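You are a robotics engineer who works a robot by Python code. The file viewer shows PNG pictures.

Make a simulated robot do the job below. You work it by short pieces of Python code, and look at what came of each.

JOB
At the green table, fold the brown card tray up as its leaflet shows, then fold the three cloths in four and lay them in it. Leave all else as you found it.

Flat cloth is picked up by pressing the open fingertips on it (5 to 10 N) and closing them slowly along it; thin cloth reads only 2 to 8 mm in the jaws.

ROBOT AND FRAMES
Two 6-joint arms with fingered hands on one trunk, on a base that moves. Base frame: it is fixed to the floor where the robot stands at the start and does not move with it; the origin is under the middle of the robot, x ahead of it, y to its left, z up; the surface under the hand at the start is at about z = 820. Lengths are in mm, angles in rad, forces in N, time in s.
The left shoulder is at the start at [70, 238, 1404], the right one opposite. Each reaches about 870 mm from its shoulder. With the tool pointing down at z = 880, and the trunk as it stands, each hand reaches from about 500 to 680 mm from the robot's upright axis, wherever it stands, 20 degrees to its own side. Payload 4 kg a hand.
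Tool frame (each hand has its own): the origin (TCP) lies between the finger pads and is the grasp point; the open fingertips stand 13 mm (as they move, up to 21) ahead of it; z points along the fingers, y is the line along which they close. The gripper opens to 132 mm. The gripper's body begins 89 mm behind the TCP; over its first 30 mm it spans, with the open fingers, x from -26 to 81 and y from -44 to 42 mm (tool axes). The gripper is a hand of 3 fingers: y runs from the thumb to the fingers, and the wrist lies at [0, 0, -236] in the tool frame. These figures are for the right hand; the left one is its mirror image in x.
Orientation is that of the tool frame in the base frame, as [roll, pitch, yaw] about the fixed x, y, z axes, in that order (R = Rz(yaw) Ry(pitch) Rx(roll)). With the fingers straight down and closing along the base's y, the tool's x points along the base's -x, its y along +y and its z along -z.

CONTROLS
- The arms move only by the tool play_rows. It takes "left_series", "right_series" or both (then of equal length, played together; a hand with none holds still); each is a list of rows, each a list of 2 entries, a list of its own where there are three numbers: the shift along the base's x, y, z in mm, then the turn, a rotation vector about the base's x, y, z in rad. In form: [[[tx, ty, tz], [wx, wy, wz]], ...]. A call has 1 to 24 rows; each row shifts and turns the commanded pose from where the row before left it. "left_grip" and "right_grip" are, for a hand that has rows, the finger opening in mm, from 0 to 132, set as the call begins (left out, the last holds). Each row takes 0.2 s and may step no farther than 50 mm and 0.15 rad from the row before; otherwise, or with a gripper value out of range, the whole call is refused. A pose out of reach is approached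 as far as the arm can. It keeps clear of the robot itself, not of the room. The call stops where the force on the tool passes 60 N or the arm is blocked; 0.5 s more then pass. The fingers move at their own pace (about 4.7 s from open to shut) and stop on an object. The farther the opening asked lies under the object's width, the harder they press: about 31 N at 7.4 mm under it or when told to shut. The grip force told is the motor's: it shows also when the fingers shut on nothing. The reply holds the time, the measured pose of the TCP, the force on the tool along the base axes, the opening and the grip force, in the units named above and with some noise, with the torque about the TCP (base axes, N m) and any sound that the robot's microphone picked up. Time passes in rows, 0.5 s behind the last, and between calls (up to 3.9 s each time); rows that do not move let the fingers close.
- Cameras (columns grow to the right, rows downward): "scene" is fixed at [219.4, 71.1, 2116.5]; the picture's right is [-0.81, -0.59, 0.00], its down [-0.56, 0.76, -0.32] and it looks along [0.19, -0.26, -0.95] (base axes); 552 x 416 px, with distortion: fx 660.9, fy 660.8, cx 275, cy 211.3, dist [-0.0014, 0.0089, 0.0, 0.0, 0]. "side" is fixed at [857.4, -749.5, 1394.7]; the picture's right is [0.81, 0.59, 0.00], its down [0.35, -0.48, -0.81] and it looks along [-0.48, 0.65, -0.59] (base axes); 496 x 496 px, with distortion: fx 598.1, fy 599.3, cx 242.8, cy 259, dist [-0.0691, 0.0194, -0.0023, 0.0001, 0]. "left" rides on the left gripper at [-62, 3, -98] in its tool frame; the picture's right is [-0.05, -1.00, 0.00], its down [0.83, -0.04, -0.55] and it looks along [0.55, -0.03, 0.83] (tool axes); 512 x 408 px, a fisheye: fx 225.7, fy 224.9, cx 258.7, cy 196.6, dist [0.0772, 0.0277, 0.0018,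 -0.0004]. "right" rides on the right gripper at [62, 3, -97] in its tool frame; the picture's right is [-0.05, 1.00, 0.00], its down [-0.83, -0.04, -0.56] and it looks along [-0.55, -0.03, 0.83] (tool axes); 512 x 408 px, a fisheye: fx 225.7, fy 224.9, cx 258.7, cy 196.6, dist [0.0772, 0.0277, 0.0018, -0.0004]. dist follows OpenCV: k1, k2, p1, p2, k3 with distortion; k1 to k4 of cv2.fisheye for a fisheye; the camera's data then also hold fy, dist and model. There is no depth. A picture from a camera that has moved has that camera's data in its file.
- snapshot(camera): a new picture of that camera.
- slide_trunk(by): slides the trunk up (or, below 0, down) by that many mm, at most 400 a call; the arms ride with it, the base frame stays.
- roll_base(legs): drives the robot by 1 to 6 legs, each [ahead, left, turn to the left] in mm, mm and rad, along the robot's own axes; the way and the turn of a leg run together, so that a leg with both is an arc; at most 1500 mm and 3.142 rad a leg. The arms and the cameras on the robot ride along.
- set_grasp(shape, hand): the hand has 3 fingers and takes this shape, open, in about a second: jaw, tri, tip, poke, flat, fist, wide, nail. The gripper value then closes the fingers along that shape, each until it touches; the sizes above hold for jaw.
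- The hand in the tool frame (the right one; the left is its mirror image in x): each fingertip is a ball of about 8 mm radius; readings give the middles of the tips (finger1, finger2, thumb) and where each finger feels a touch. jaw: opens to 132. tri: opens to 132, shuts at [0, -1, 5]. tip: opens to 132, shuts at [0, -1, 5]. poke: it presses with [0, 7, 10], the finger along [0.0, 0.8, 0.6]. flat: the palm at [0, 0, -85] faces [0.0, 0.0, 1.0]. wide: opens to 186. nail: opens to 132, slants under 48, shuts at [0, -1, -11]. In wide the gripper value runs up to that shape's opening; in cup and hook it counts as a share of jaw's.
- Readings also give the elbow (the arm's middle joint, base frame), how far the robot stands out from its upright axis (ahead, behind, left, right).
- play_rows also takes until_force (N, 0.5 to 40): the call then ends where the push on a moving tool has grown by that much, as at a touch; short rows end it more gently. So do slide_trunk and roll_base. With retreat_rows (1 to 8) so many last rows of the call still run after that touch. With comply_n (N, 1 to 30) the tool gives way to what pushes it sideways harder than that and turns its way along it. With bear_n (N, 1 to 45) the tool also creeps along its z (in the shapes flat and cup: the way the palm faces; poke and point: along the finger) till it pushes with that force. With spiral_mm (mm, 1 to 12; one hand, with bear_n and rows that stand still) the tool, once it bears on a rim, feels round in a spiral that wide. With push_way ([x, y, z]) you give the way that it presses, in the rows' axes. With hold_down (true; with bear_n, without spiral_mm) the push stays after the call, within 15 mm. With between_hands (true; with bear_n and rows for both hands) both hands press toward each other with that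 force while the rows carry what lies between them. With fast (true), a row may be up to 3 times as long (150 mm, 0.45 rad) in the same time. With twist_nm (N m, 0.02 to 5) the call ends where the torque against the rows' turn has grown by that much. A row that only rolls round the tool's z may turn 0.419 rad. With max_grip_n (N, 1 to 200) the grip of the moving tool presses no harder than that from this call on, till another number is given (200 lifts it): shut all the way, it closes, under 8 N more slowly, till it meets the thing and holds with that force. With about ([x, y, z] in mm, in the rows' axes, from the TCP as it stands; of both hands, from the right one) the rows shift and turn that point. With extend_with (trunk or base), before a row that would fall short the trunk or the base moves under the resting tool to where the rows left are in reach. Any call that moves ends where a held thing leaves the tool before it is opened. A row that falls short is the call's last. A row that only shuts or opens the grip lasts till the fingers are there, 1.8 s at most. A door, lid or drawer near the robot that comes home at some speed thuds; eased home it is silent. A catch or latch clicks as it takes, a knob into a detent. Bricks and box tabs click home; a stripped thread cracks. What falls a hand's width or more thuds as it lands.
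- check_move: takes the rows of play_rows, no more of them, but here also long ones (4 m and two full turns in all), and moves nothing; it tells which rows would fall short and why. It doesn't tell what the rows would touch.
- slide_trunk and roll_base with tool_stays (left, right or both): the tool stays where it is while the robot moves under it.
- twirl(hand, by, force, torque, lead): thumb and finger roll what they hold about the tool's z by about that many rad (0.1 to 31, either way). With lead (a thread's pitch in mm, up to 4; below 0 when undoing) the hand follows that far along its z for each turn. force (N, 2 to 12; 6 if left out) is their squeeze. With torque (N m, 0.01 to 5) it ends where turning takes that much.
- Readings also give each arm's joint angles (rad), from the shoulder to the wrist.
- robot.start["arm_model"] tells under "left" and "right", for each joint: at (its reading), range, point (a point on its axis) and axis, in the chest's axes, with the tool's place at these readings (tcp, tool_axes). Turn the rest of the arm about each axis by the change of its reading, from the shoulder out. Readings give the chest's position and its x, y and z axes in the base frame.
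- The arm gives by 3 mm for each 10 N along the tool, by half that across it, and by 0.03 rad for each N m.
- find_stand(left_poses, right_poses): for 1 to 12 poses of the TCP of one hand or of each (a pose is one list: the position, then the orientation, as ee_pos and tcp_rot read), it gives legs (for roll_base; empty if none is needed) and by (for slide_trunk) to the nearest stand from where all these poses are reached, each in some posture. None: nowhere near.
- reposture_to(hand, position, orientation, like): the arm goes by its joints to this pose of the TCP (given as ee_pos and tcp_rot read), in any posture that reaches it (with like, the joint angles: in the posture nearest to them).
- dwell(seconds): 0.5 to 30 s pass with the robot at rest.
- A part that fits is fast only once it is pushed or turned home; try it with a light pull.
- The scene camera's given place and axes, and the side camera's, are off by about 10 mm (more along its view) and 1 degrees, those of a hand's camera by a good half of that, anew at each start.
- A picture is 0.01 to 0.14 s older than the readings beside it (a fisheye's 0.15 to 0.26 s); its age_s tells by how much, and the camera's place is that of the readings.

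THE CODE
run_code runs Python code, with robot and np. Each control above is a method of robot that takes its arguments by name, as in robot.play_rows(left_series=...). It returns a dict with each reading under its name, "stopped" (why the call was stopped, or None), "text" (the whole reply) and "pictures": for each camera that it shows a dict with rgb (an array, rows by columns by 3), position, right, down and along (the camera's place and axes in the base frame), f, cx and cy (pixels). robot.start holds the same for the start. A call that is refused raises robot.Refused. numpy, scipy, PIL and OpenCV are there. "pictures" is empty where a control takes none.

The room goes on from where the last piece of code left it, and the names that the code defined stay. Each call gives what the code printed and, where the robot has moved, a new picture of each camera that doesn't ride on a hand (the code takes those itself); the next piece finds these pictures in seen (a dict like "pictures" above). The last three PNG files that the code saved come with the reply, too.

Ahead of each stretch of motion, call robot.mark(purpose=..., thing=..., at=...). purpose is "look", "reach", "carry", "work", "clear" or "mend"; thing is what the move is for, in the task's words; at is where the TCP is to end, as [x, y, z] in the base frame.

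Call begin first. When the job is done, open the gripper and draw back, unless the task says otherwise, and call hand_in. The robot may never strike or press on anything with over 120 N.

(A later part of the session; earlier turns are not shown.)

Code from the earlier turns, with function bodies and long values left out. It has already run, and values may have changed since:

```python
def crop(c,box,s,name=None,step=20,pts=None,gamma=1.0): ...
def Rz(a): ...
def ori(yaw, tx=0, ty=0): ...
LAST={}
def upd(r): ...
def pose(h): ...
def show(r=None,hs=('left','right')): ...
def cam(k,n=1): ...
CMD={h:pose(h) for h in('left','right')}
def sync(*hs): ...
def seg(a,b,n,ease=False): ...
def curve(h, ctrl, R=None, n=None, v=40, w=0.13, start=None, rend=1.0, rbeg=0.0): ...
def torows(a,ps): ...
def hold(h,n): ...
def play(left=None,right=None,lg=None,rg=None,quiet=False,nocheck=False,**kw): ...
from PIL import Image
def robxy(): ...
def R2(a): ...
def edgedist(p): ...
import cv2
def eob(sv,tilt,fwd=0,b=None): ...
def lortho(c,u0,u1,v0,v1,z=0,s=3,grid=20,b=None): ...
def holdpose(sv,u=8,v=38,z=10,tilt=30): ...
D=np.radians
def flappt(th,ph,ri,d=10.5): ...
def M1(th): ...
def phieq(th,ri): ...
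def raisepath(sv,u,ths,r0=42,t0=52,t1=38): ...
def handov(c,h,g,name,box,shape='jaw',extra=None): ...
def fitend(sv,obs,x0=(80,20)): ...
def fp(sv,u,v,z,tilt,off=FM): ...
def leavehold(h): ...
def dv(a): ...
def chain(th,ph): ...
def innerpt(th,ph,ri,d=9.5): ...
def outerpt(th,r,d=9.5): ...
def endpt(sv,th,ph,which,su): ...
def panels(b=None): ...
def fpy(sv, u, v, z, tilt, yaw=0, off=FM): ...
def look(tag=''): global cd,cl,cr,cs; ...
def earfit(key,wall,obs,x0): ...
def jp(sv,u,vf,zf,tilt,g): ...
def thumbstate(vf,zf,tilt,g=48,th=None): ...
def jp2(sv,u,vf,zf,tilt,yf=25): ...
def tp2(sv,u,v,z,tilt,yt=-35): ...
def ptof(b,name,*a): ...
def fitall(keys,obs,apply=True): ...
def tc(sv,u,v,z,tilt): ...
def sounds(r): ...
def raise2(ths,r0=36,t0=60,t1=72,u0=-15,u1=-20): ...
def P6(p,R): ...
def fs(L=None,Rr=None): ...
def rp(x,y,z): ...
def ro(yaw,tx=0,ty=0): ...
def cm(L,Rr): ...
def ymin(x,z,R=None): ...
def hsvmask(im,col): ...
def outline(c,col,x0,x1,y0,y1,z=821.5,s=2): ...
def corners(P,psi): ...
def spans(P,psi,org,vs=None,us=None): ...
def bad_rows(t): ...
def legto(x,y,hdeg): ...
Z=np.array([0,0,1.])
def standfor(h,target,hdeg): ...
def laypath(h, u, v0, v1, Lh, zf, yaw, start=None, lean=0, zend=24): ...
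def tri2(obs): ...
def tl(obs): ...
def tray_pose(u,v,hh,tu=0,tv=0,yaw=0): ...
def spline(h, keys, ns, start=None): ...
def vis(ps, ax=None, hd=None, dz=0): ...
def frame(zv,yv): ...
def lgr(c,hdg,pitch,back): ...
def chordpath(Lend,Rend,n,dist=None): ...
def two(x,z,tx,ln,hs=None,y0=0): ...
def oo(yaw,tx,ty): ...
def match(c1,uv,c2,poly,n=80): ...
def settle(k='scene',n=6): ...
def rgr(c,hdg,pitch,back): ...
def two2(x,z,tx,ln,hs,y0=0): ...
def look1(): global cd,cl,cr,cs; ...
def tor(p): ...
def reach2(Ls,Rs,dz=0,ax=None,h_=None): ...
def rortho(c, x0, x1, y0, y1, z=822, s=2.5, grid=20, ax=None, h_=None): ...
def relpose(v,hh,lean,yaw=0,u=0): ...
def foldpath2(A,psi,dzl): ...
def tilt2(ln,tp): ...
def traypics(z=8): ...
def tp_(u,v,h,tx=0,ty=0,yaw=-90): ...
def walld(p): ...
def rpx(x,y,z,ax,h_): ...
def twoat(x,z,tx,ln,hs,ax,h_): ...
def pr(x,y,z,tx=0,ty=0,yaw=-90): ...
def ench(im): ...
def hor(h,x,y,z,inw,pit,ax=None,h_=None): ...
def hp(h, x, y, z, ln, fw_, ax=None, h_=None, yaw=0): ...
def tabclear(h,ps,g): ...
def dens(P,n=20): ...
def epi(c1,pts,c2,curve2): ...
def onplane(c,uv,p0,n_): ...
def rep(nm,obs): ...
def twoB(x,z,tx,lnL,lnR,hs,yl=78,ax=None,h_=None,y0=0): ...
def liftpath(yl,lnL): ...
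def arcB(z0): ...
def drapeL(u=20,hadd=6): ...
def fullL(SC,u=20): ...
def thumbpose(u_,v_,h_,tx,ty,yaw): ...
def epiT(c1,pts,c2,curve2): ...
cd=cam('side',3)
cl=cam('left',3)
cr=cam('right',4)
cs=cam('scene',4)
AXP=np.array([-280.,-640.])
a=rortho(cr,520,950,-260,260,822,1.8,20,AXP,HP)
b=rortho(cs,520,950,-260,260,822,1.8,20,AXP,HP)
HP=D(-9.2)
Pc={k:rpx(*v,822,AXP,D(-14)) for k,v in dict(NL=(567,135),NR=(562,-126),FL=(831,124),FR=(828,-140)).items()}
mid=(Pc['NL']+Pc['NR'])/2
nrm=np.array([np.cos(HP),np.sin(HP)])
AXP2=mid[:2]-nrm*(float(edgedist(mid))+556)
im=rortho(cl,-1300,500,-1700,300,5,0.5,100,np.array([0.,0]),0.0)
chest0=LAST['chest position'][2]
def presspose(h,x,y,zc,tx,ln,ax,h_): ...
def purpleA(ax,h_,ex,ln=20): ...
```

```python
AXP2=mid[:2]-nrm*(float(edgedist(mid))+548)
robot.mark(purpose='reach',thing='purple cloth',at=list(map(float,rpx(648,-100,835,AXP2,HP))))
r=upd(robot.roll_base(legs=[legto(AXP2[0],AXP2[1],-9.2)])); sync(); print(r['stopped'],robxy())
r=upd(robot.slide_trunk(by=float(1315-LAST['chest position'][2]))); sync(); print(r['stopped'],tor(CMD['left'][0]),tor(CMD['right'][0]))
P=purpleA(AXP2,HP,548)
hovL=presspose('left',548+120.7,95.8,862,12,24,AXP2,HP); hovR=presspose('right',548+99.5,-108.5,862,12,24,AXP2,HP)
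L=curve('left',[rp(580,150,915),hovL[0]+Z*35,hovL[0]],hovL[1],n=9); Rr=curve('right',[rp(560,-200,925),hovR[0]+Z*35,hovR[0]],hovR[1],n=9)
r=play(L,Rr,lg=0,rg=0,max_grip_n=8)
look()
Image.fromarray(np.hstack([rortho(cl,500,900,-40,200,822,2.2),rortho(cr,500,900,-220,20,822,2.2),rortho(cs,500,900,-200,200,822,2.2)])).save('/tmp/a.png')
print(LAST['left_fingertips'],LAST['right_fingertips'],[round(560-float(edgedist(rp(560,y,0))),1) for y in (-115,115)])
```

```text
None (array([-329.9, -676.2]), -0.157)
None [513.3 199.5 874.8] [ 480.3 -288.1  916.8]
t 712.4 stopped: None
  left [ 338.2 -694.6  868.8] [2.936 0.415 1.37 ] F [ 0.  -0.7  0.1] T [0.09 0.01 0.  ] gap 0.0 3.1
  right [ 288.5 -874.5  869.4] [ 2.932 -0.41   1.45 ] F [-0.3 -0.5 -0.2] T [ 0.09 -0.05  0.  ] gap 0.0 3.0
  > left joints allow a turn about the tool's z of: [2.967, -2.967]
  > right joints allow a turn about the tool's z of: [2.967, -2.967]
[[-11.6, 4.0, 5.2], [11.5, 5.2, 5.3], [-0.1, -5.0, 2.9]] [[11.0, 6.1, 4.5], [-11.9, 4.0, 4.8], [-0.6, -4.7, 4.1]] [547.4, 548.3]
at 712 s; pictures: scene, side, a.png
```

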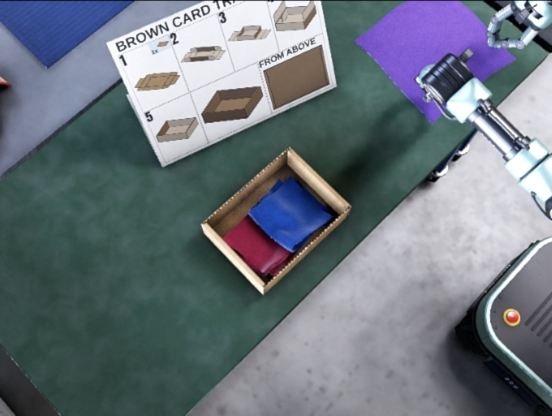

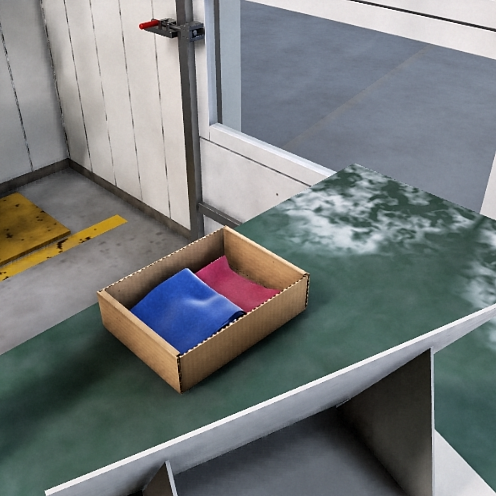

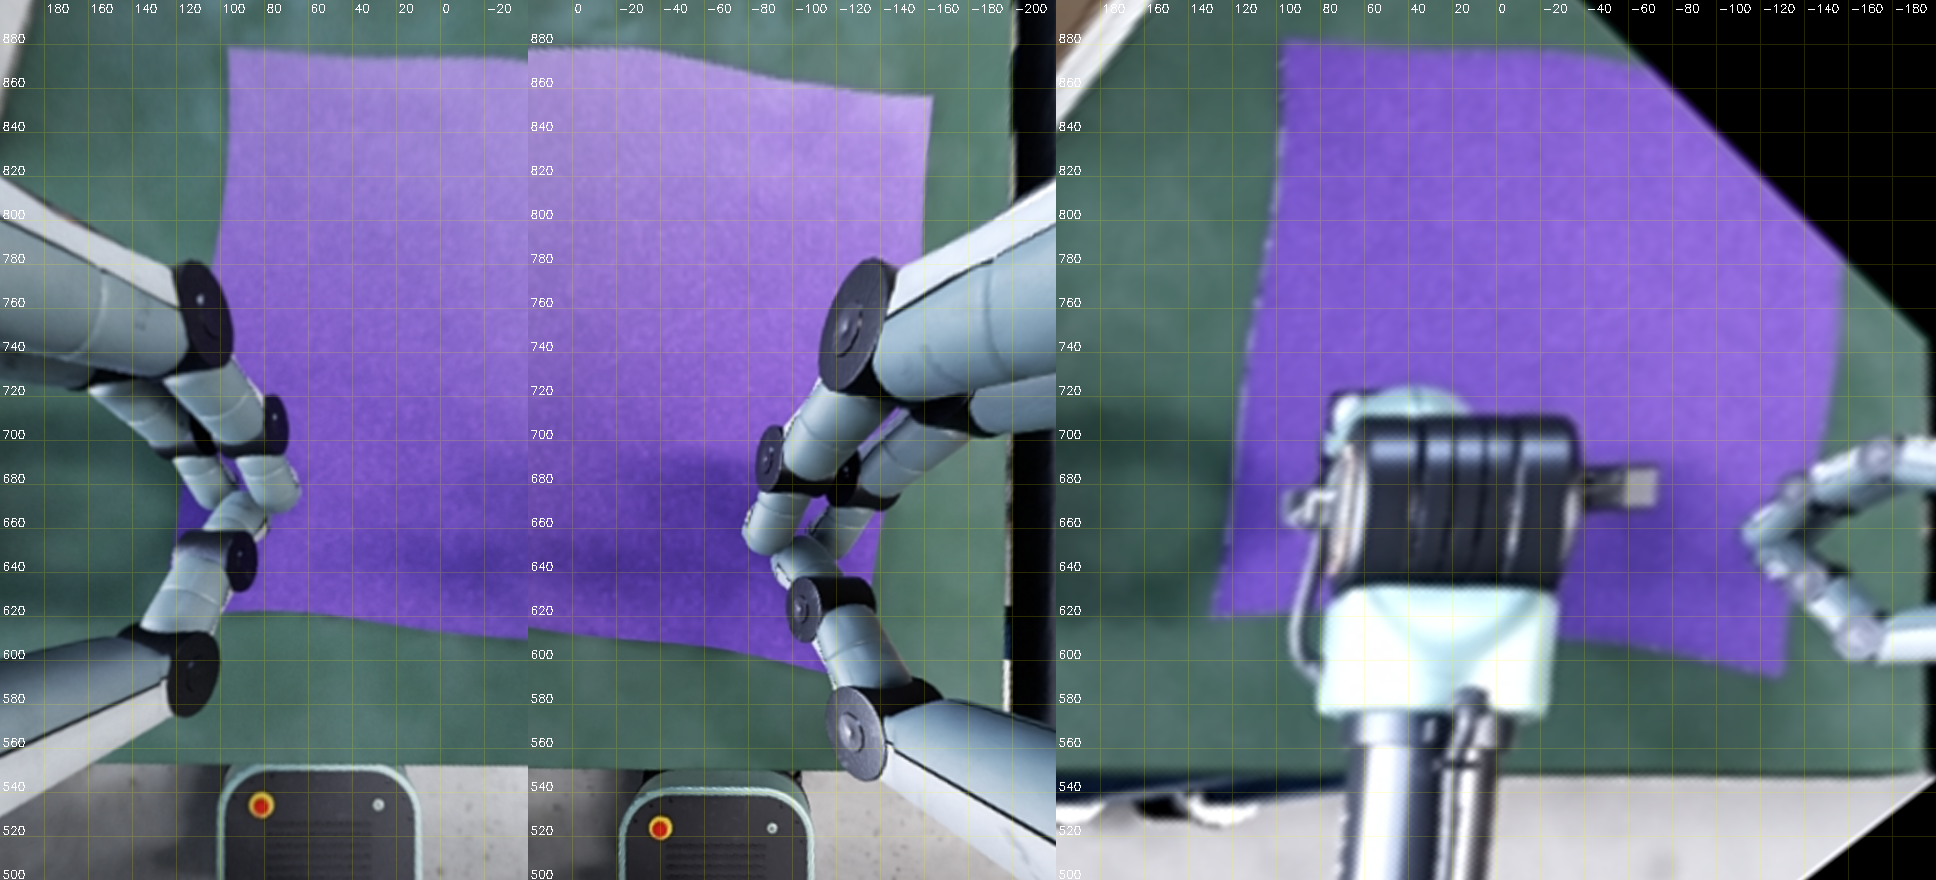

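```python
axp,hdp=robxy()
pl=lambda x,y,z: presspose('left',x,y,z,12,24,axp,hdp)
prr=lambda x,y,z: presspose('right',x,y,z,12,24,axp,hdp)
robot.mark(purpose='work',thing='purple cloth',at=list(map(float,prr(565.5,-102.6,830)[0])))
r=play(seg(CMD['left'],pl(669,96,833),2),seg(CMD['right'],prr(647.5,-108,833),2),quiet=True); print(LAST['left_contact_force'],LAST['right_contact_force'])
r=play(hold('left',2),hold('right',2),bear_n=4,push_way=[0,0,-1])
dl=pl(565.5,102.6,833)[0]-pl(669,96,833)[0]; dr=prr(565.5,-102.6,833)[0]-prr(647.5,-108,833)[0]
ss=[0.5*t+0.5*t*t*(3-2*t) for t in np.arange(1,12)/11]
ql,qr=CMD['left'],CMD['right']
r=play([(ql[0]+dl*s,ql[1]) for s in ss],[(qr[0]+dr*s,qr[1]) for s in ss],bear_n=4,push_way=[0,0,-1])
look()
Image.fromarray(np.hstack([rortho(cl,470,830,-40,200,822,2.3),rortho(cr,470,830,-220,20,822,2.3),rortho(cs,470,830,-180,180,822,2.3)])).save('/tmp/a.png')
```

```text
[-0.2, -0.7, 0.2] [-0.2, -0.5, -0.1]
t 715.0 stopped: None
  left [ 339.3 -693.9  837.7] [2.932 0.415 1.368] F [ 0.7 -0.8  3.3] T [ 0.1  -0.02 -0.01] gap 0.0 7.5
  right [ 289.7 -872.9  838.9] [ 2.932 -0.41   1.459] F [ 0.6 -0.4  2.6] T [ 0.06 -0.04  0.01] gap 0.0 8.4
  > left_touch: [-, [11.3, 0.5, 8.7], -]
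  > left joints allow a turn about the tool's z of: [2.967, -2.967]
  > right joints allow a turn about the tool's z of: [2.967, -2.967]
t 717.9 stopped: None
  left [ 238.  -670.9  837.8] [2.93  0.414 1.367] F [ 1.  -1.3  3.5] T [ 0.09 -0.04 -0.02] gap 0.0 7.9
  right [ 209.9 -855.4  839. ] [ 2.929 -0.408  1.461] F [ 0.8 -0.5  4.1] T [ 0.06 -0.07  0.02] gap 0.0 7.5
  > left_touch: [-, [11.8, 1.3, 10.5], -]
  > right_touch: [-, [-11.6, 2.0, 10.6], -]
  > left joints allow a turn about the tool's z of: [2.967, -2.967]
  > right joints allow a turn about the tool's z of: [2.967, -2.967]
at 719 s; pictures: scene, side, a.png
```

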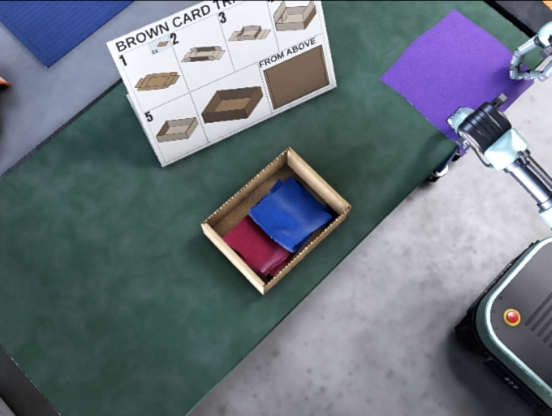

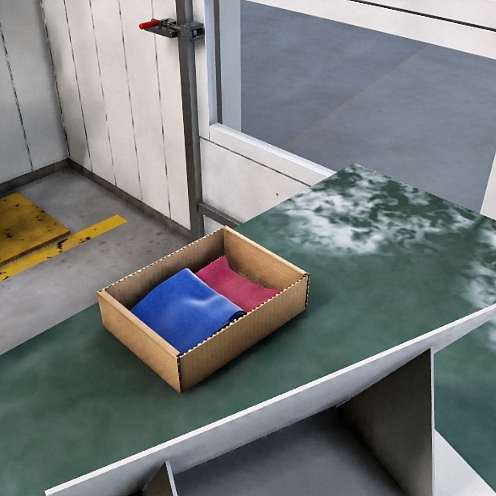

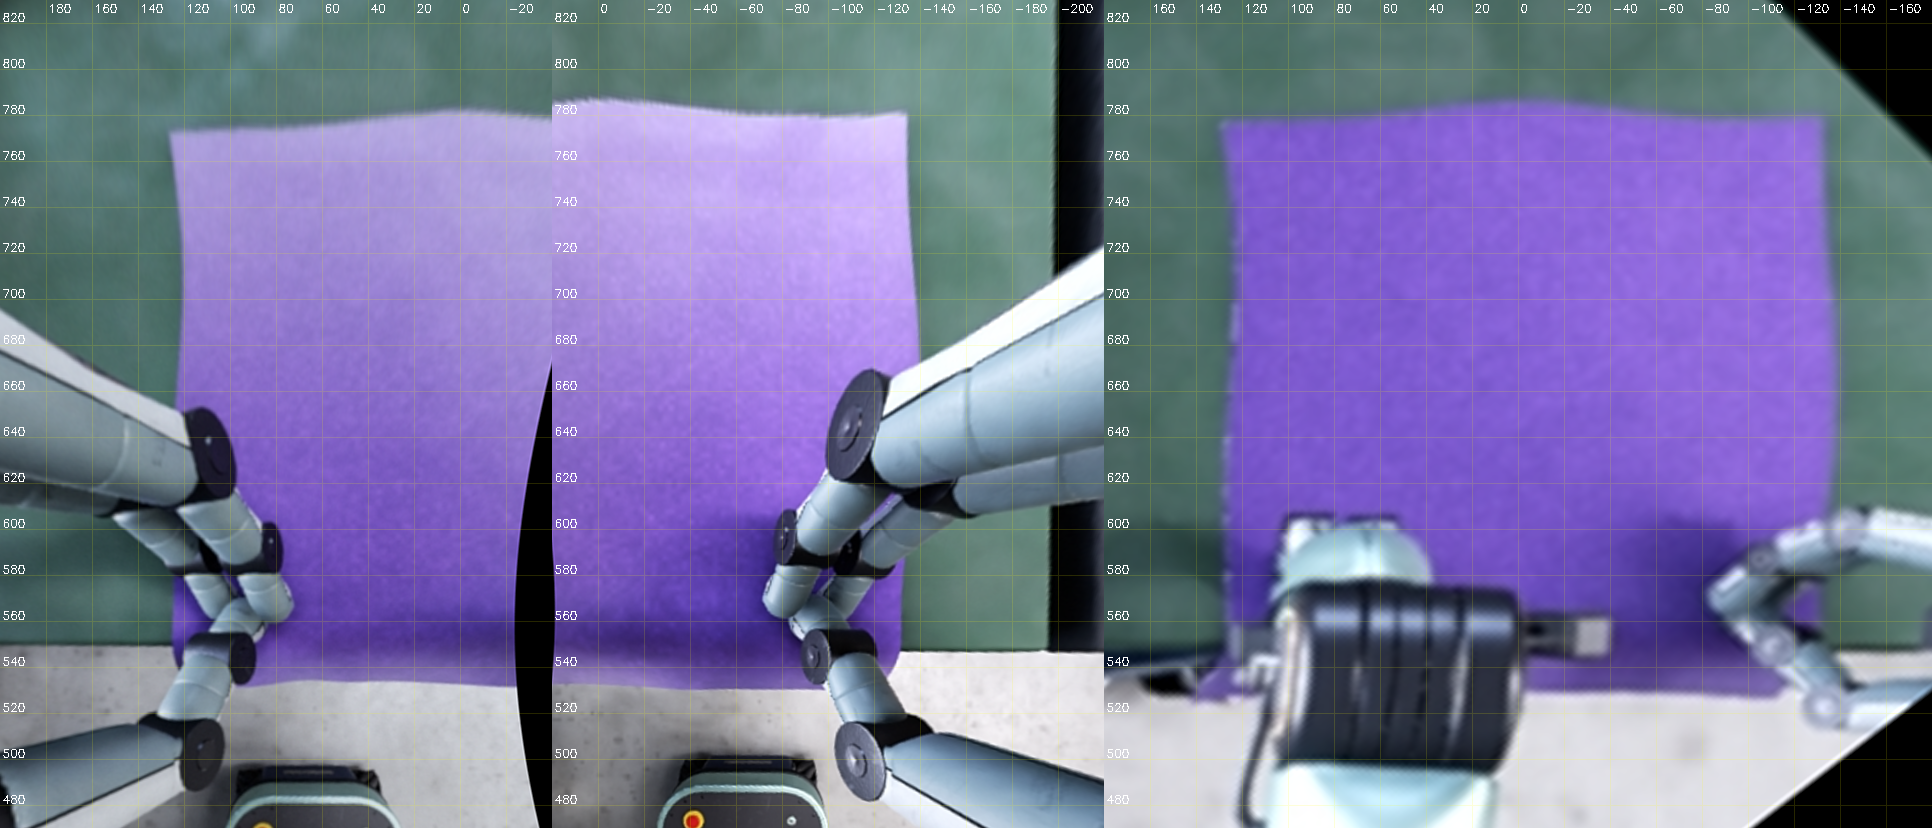

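```python
ex=549; ln=20
def swingpath(h):
    s=1 if h=='left' else -1; q=CMD[h]
    K=[(q[0]+Z*18,q[1]),presspose(h,ex+2,s*108,872,20,24,axp,hdp),hp(h,ex-38,s*120,872,ln+3,42),hp(h,ex-72,s*133,842,ln+2,65),hp(h,ex-72,s*135,808,ln,80)]
    return spline(h,K,[2,2,3,3,3])
L=swingpath('left'); Rr=swingpath('right')
print(max(np.linalg.norm(r_[1]) for r_ in torows(CMD['left'],L)),bad_rows(cm(L,Rr)),[tabclear('left',q,50)[0] for q in L])
robot.mark(purpose='reach',thing='purple cloth',at=list(map(float,hp('right',ex-21,-116,819,ln,80)[0])))
r=play(L[:2],Rr[:2],quiet=True)
r=play(L[2:],Rr[2:],lg=50,rg=50)
look()
Image.fromarray(np.hstack([crop(cl,(130,40,400,290),3.2,None,20,gamma=0.8),crop(cr,(130,40,400,290),3.2,None,20,gamma=0.8)])).save('/tmp/a.png')
crop(cs,(430,40,552,180),6,'/tmp/b.png',10)
```

```text
0.13885336640005308 {'left': ([], ''), 'right': ([], '')} [14.0, 23.1, 36.2, 48.1, 51.3, 53.7, 56.4, 59.1, 59.9, 60.7, 57.7, 53.3, 52.0]
t 725.1 stopped: None
  left [ 161.4 -617.8  806.4] [1.735 0.061 1.068] F [ 0.  -0.3 -0.3] T [-0.04 -0.03  0.02] gap 50.8 0.0
  right [ 118.8 -884.3  806.4] [ 1.733 -0.058  1.759] F [-1.3 -0.7 -0.9] T [ 0.06 -0.19  0.08] gap 50.3 0.0
  > left joints allow a turn about the tool's z of: [0.698, -5.236]
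  > right joints allow a turn about the tool's z of: [5.236, -0.698]
at 725 s; pictures: scene, side, a.png, b.png
```

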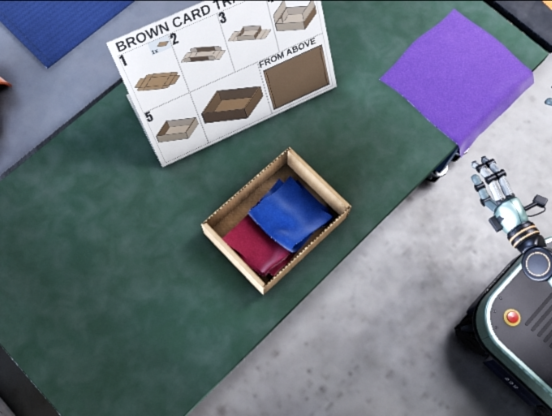

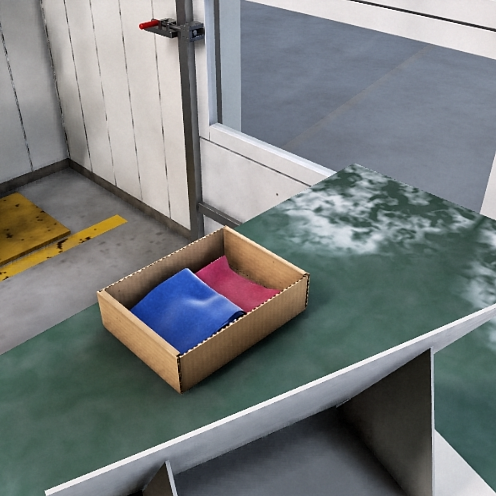

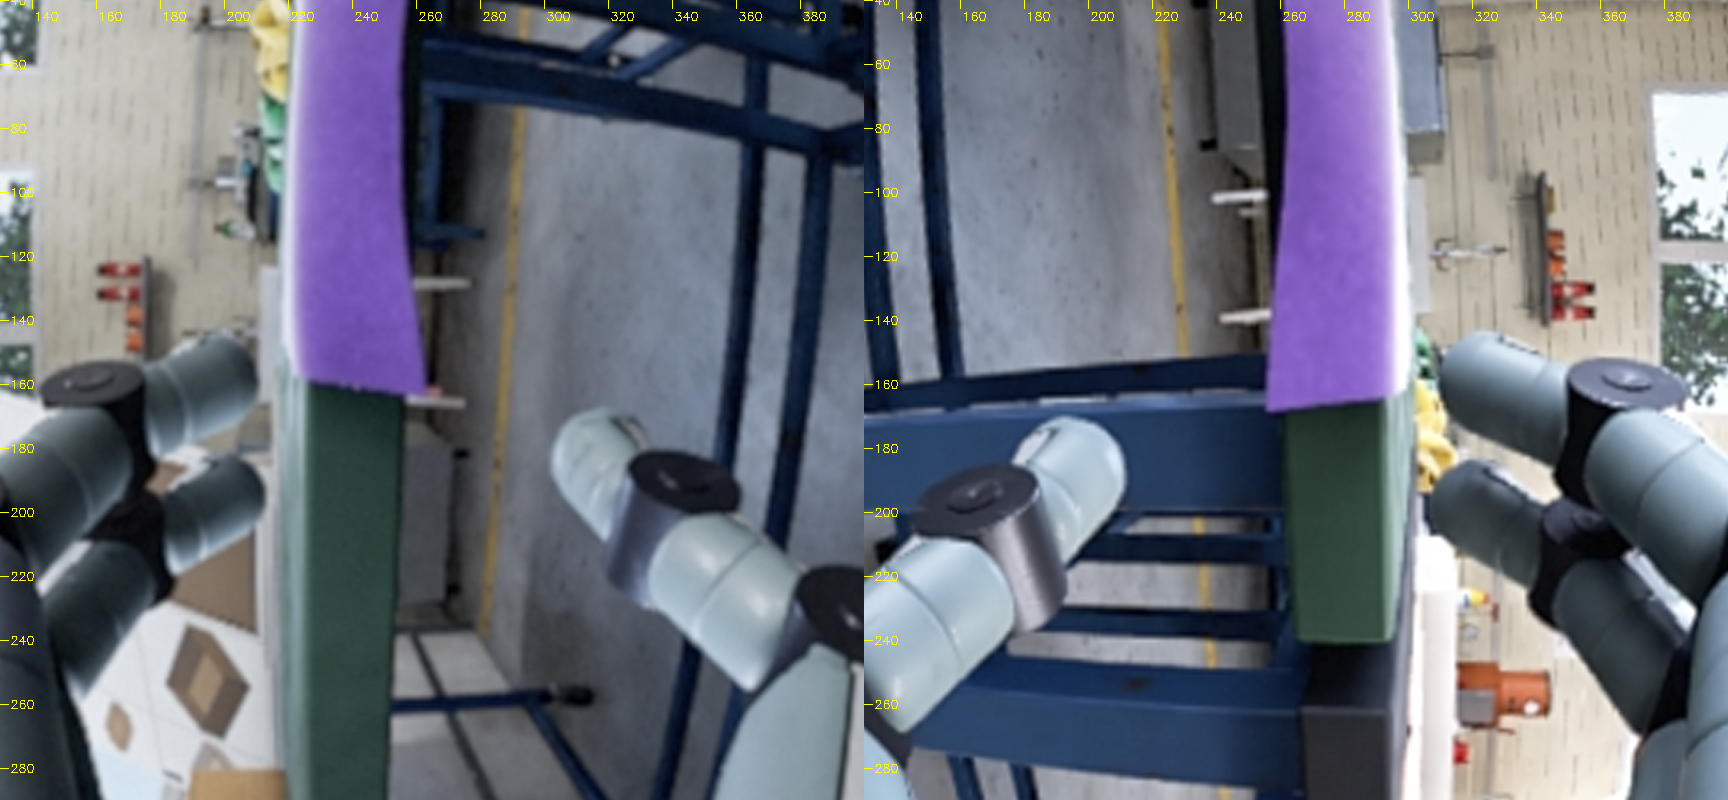

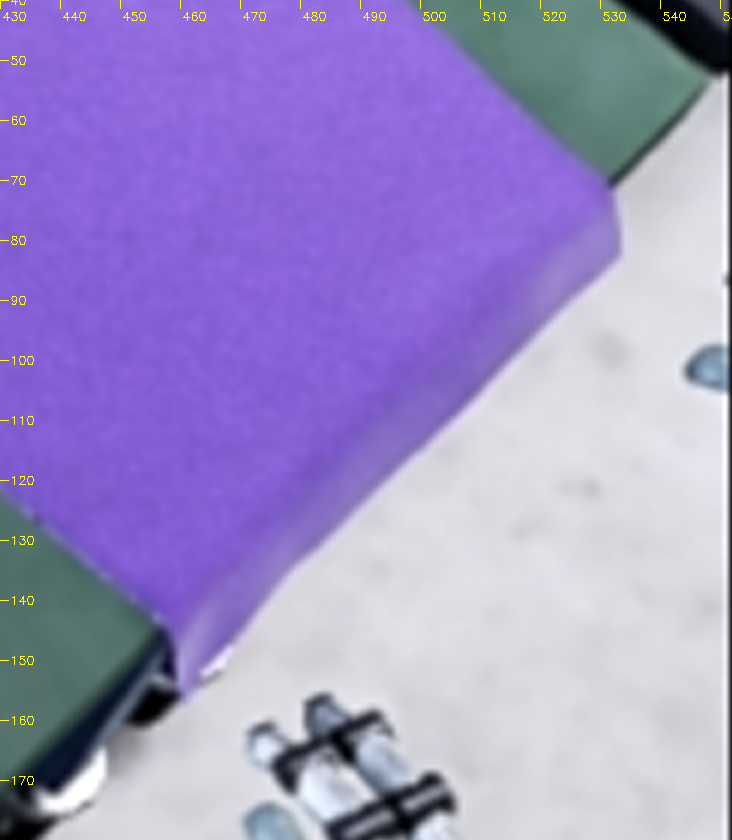

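```python
XL,e=tri2([(cl,(263,164)),(cs,(460.5,157))]); print(tor(XL),e)
XR,e=tri2([(cr,(256,168.5)),(cs,(533.5,83))]); print(tor(XR),e)
xr=Rz(hdp)@np.array([1.,0,0])
for c_,uvs in ((cl,[(263,164),(226,160),(256,170)]),(cr,[(256,168.5),(293,164),(260,172)])):
    print([[tor(onplane(c_,uv,rp(x,0,0),xr)) for x in (528,549)] for uv in uvs])
```

```text
[528.1 129.9 793. ] [array([0.3, 0.7]), array([ 0.1, -0.2])]
[ 529.1 -129.3  795. ] [array([-1.3, -1.6]), array([ 0.5, -0.5])]
[[array([527.7, 129.1, 793.5]), array([548.7, 131.3, 788.8])], [array([527.7, 126.8, 821.5]), array([548.7, 128.7, 820.3])], [array([527.7, 133.9, 798.7]), array([548.7, 136.6, 794.6])]]
[[array([ 528.3, -130.6,  795.5]), array([ 549.3, -133.1,  791. ])], [array([ 528.3, -128. ,  822.2]), array([ 549.3, -130.2,  821.2])], [array([ 528.3, -133.2,  798.3]), array([ 549.3, -136.1,  794.2])]]
at 725 s; pictures: none, as the robot has not moved
```

```python
import inspect
from PIL import Image
look()
show()
im=np.vstack([np.hstack([cl['rgb'],cr['rgb']])]).astype(np.uint8)
Image.fromarray(im).resize((im.shape[1]*3//2,im.shape[0]*3//2),Image.LANCZOS).save('a.png')
Image.fromarray(cd['rgb'].astype(np.uint8)).resize((992,992),Image.LANCZOS).save('b.png')
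Image.fromarray(rortho(cs,440,860,-220,220,822,2.2,20)).save('c.png')
```

```text
t 725.1 stopped: None
  left [ 161.4 -617.8  806.4] [1.735 0.061 1.068] F [ 0.  -0.3 -0.3] T [-0.04 -0.03  0.02] gap 50.8 0.0
  right [ 118.8 -884.3  806.4] [ 1.733 -0.058  1.759] F [-1.3 -0.7 -0.9] T [ 0.06 -0.19  0.08] gap 50.3 0.0
  > left joints allow a turn about the tool's z of: [0.698, -5.236]
  > right joints allow a turn about the tool's z of: [5.236, -0.698]
at 725 s; pictures: a.png, b.png, c.png
```

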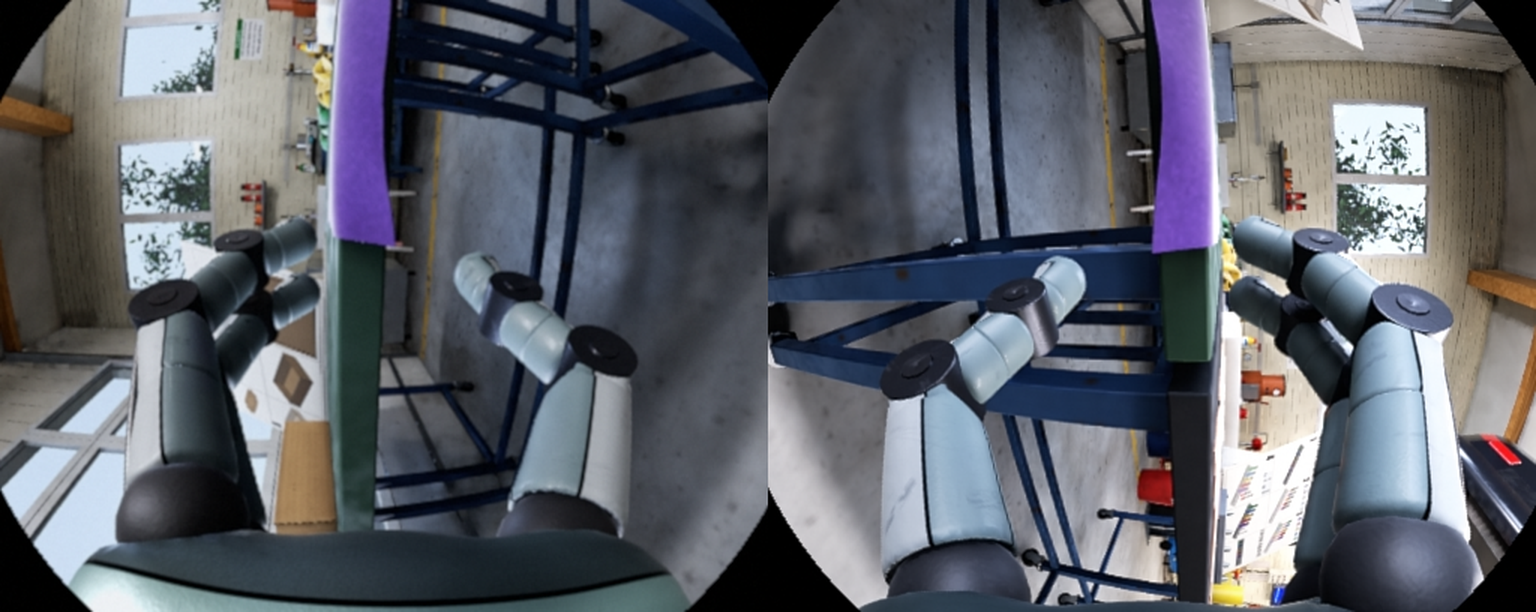

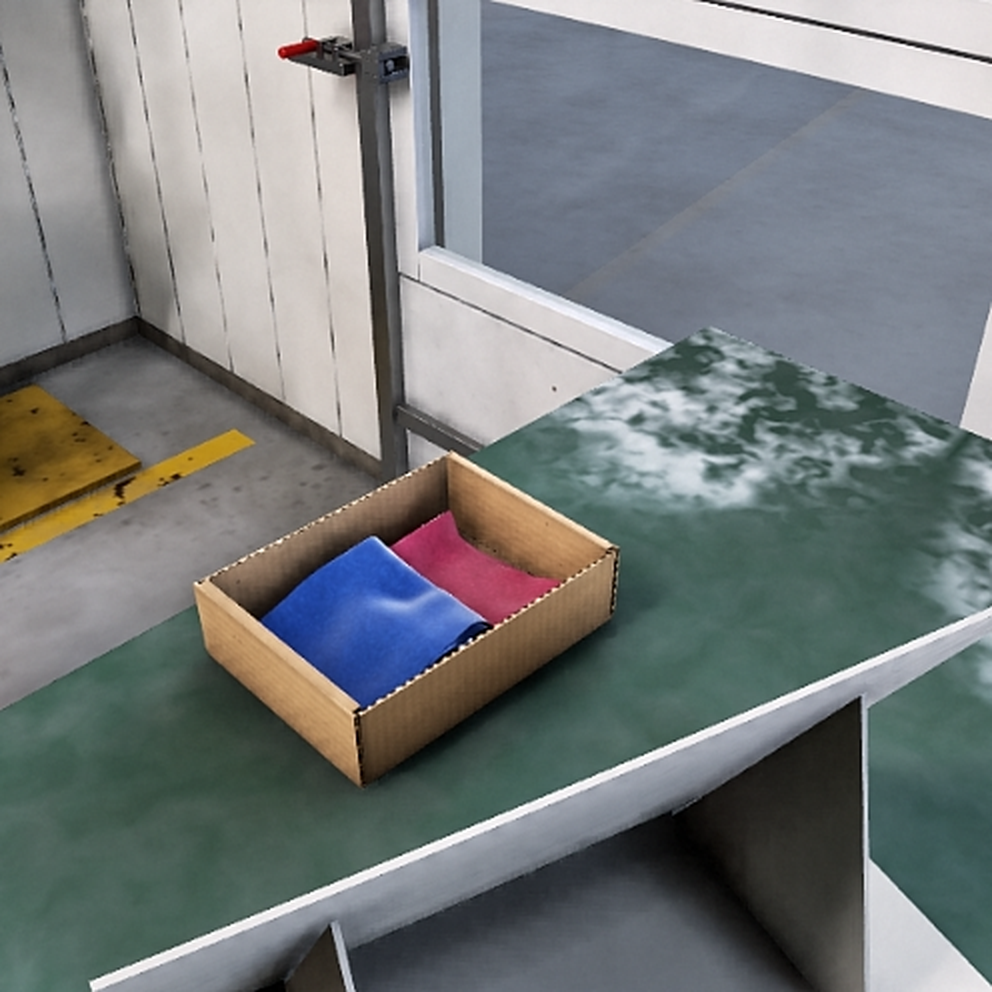

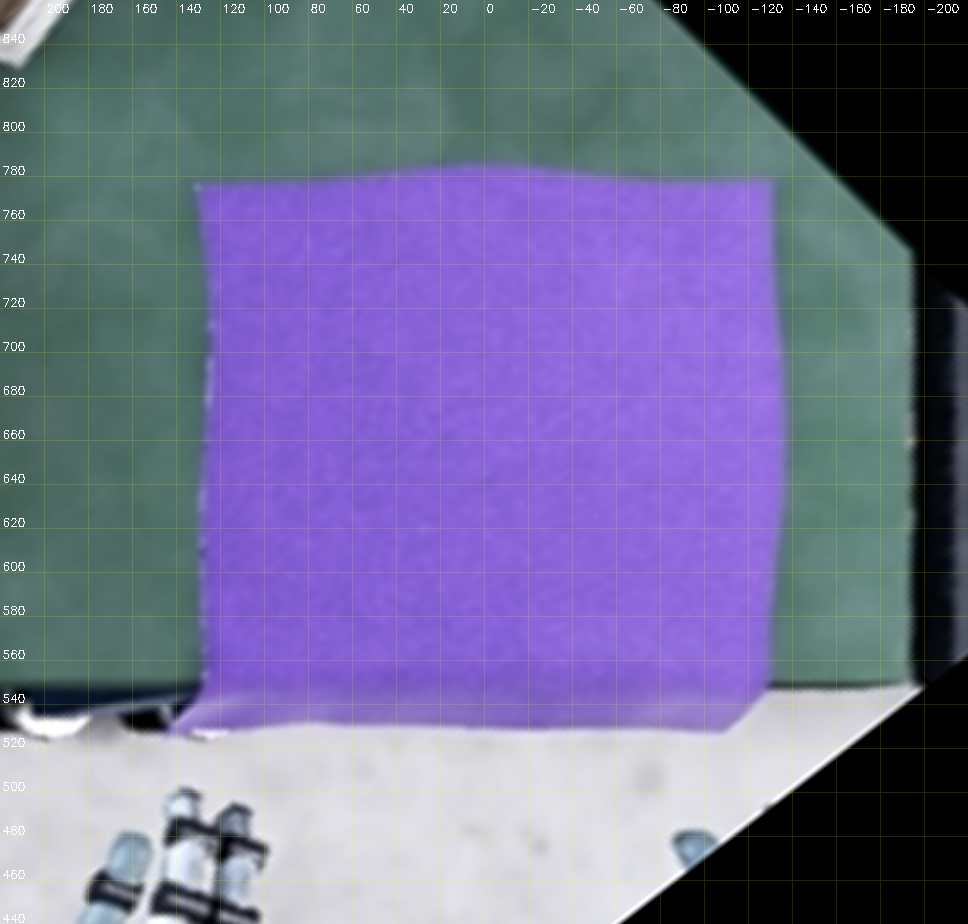

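```python
sync()
axp,hdp=robxy(); print(axp,hdp)
def K(h,x,y,z,ln,fw): return hp(h,x,(y if h=='left' else -y),z,ln,fw)
L=spline('left',[K('left',ex-50,124,807,20,80),K('left',ex-22,115,806,20,80)],[2,3])
Rr=spline('right',[K('right',ex-50,124,807,20,80),K('right',ex-22,115,806,20,80)],[2,3])
robot.mark(purpose='reach',thing='near corners of the purple cloth',at=[float(a) for a in L[-1][0]])
r=play(L,Rr,until_force=6)
cl=cam('left',2); cr=cam('right',2); cs=cam('scene',2)
im=np.vstack([np.hstack([cl['rgb'],cr['rgb']])]).astype(np.uint8)
Image.fromarray(im).resize((im.shape[1]*3//2,im.shape[0]*3//2),Image.LANCZOS).save('a.png')
Image.fromarray(rortho(cs,440,860,-220,220,822,2.2,20)).save('c.png')
```

```text
[-330.  -676.6] -0.159
t 727.8 stopped: None
  left [ 208.  -646.7  805.9] [1.736 0.063 1.068] F [-0.4 -0.5 -0.5] T [-0.05 -0.06  0.08] gap 50.8 0.0
  right [ 171.9 -873.2  806.6] [ 1.735 -0.059  1.759] F [-1.3 -0.8 -0.7] T [ 0.04 -0.16  0.1 ] gap 50.3 0.1
  > left joints allow a turn about the tool's z of: [0.698, -5.236]
  > right joints allow a turn about the tool's z of: [5.236, -0.698]
at 728 s; pictures: scene, side, a.png, c.png
```

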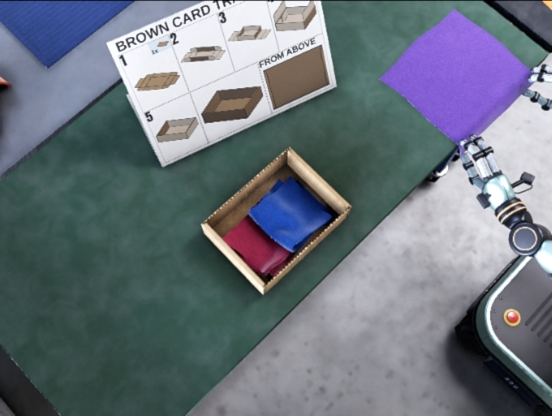

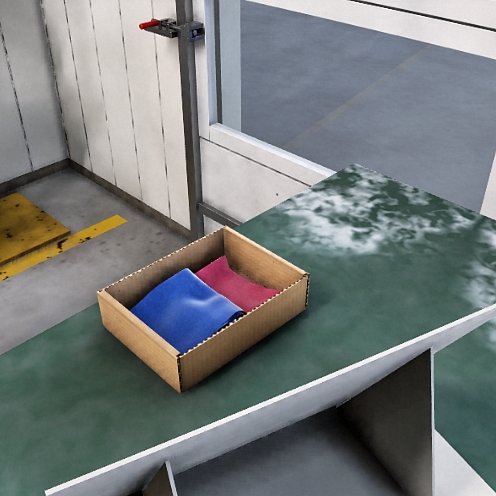

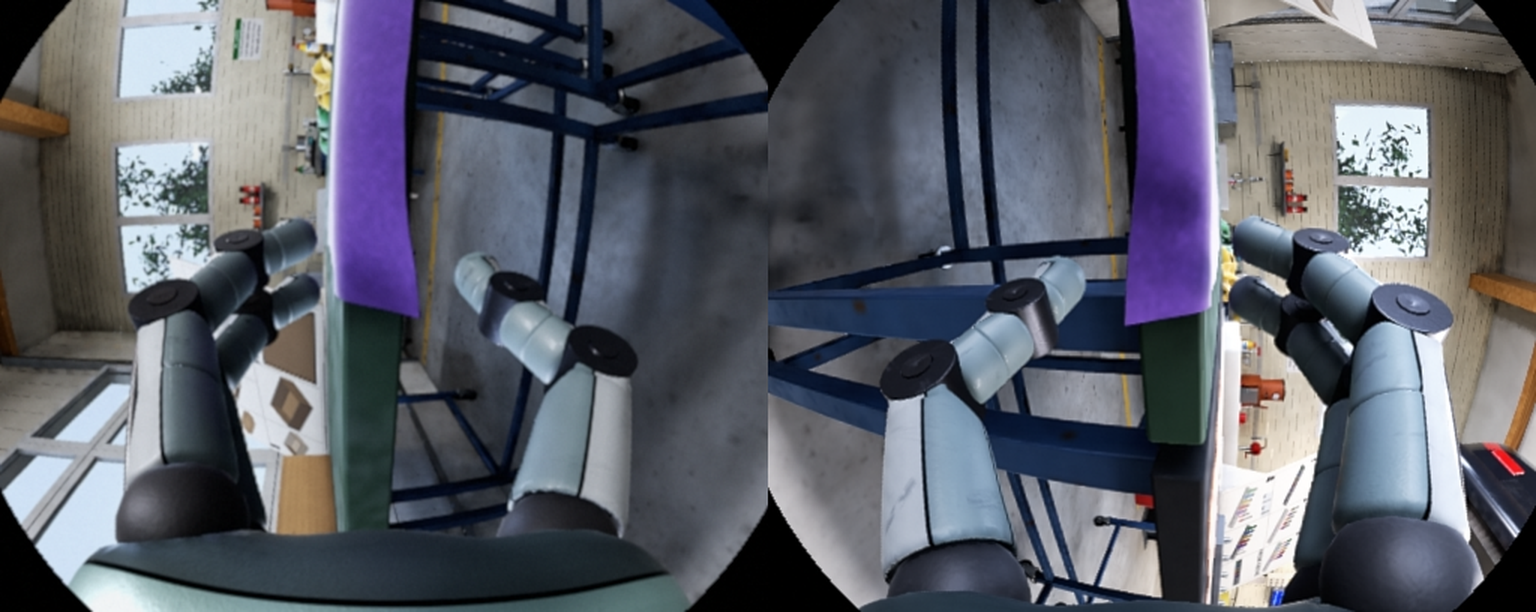

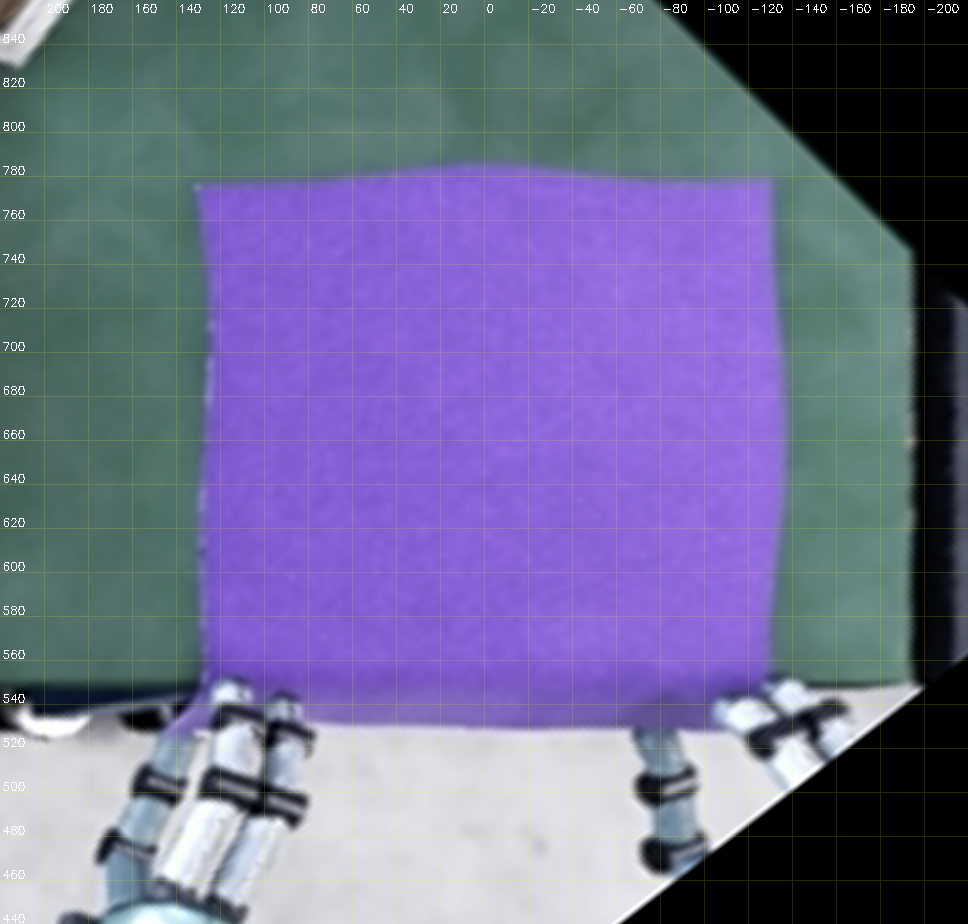

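```python
for h in ('left','right'):
    p,R=pose(h)
    print(h,tor(p),[tor(p+R@np.array(t)) for t in LAST[h+'_fingertips']])
    p2,R2_=K(h,ex-21,115,819,20,80)
    s=1 if h=='right' else -1
    print('   shut',[tor(p2+R2_@np.array(t)) for t in ([12*s,8,5],[-12*s,8,5],[0,-9,4])])
```

```text
left [526.5 114.7 805.9] [array([532.2, 101.4, 837.7]), array([541.3, 124.8, 837.2]), array([524.2, 113.2, 772.6])]
   shut [array([530. , 102. , 826.8]), array([538.1, 124.6, 825.3]), array([530.1, 113.6, 809.5])]
right [ 526.7 -114.7  806.6] [array([ 533.3, -101.2,  840.2]), array([ 540.8, -124.6,  837.7]), array([ 524.7, -113.1,  772.2])]
   shut [array([ 530. , -102. ,  826.8]), array([ 538.1, -124.6,  825.3]), array([ 530.1, -113.6,  809.5])]
at 728 s; pictures: none, as the robot has not moved
```

```python
xs=[532,535,535,534,532,530,528.5,528,528,528]; zs=[806,808,811,814,817,819,819,819,819,819]
L=[K('left',x,115,z,20,80) for x,z in zip(xs,zs)]; Rr=[K('right',x,115,z,20,80) for x,z in zip(xs,zs)]
robot.mark(purpose='reach',thing='near corners of the purple cloth',at=[float(a) for a in L[-1][0]])
r=play(L,Rr,lg=0,rg=0,max_grip_n=15)
cl=cam('left',2); cr=cam('right',2); cs=cam('scene',2)
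im=np.vstack([np.hstack([cl['rgb'],cr['rgb']])]).astype(np.uint8)
Image.fromarray(im).resize((im.shape[1]*3//2,im.shape[0]*3//2),Image.LANCZOS).save('a.png')
Image.fromarray(rortho(cs,440,860,-220,220,822,2.2,20)).save('c.png')
```

```text
t 730.3 stopped: None
  left [ 208.7 -646.8  819.6] [1.735 0.063 1.068] F [-0.4 -1.4 -0.5] T [-0.06 -0.07  0.05] gap 0.0 14.8
  right [ 171.7 -873.5  819.5] [ 1.735 -0.058  1.759] F [-3.3  0.3 -0.1] T [ 0.04 -0.18  0.12] gap 0.0 0.1
  > left joints allow a turn about the tool's z of: [0.873, -5.061]
  > right joints allow a turn about the tool's z of: [5.061, -0.873]
at 731 s; pictures: scene, side, a.png, c.png
```

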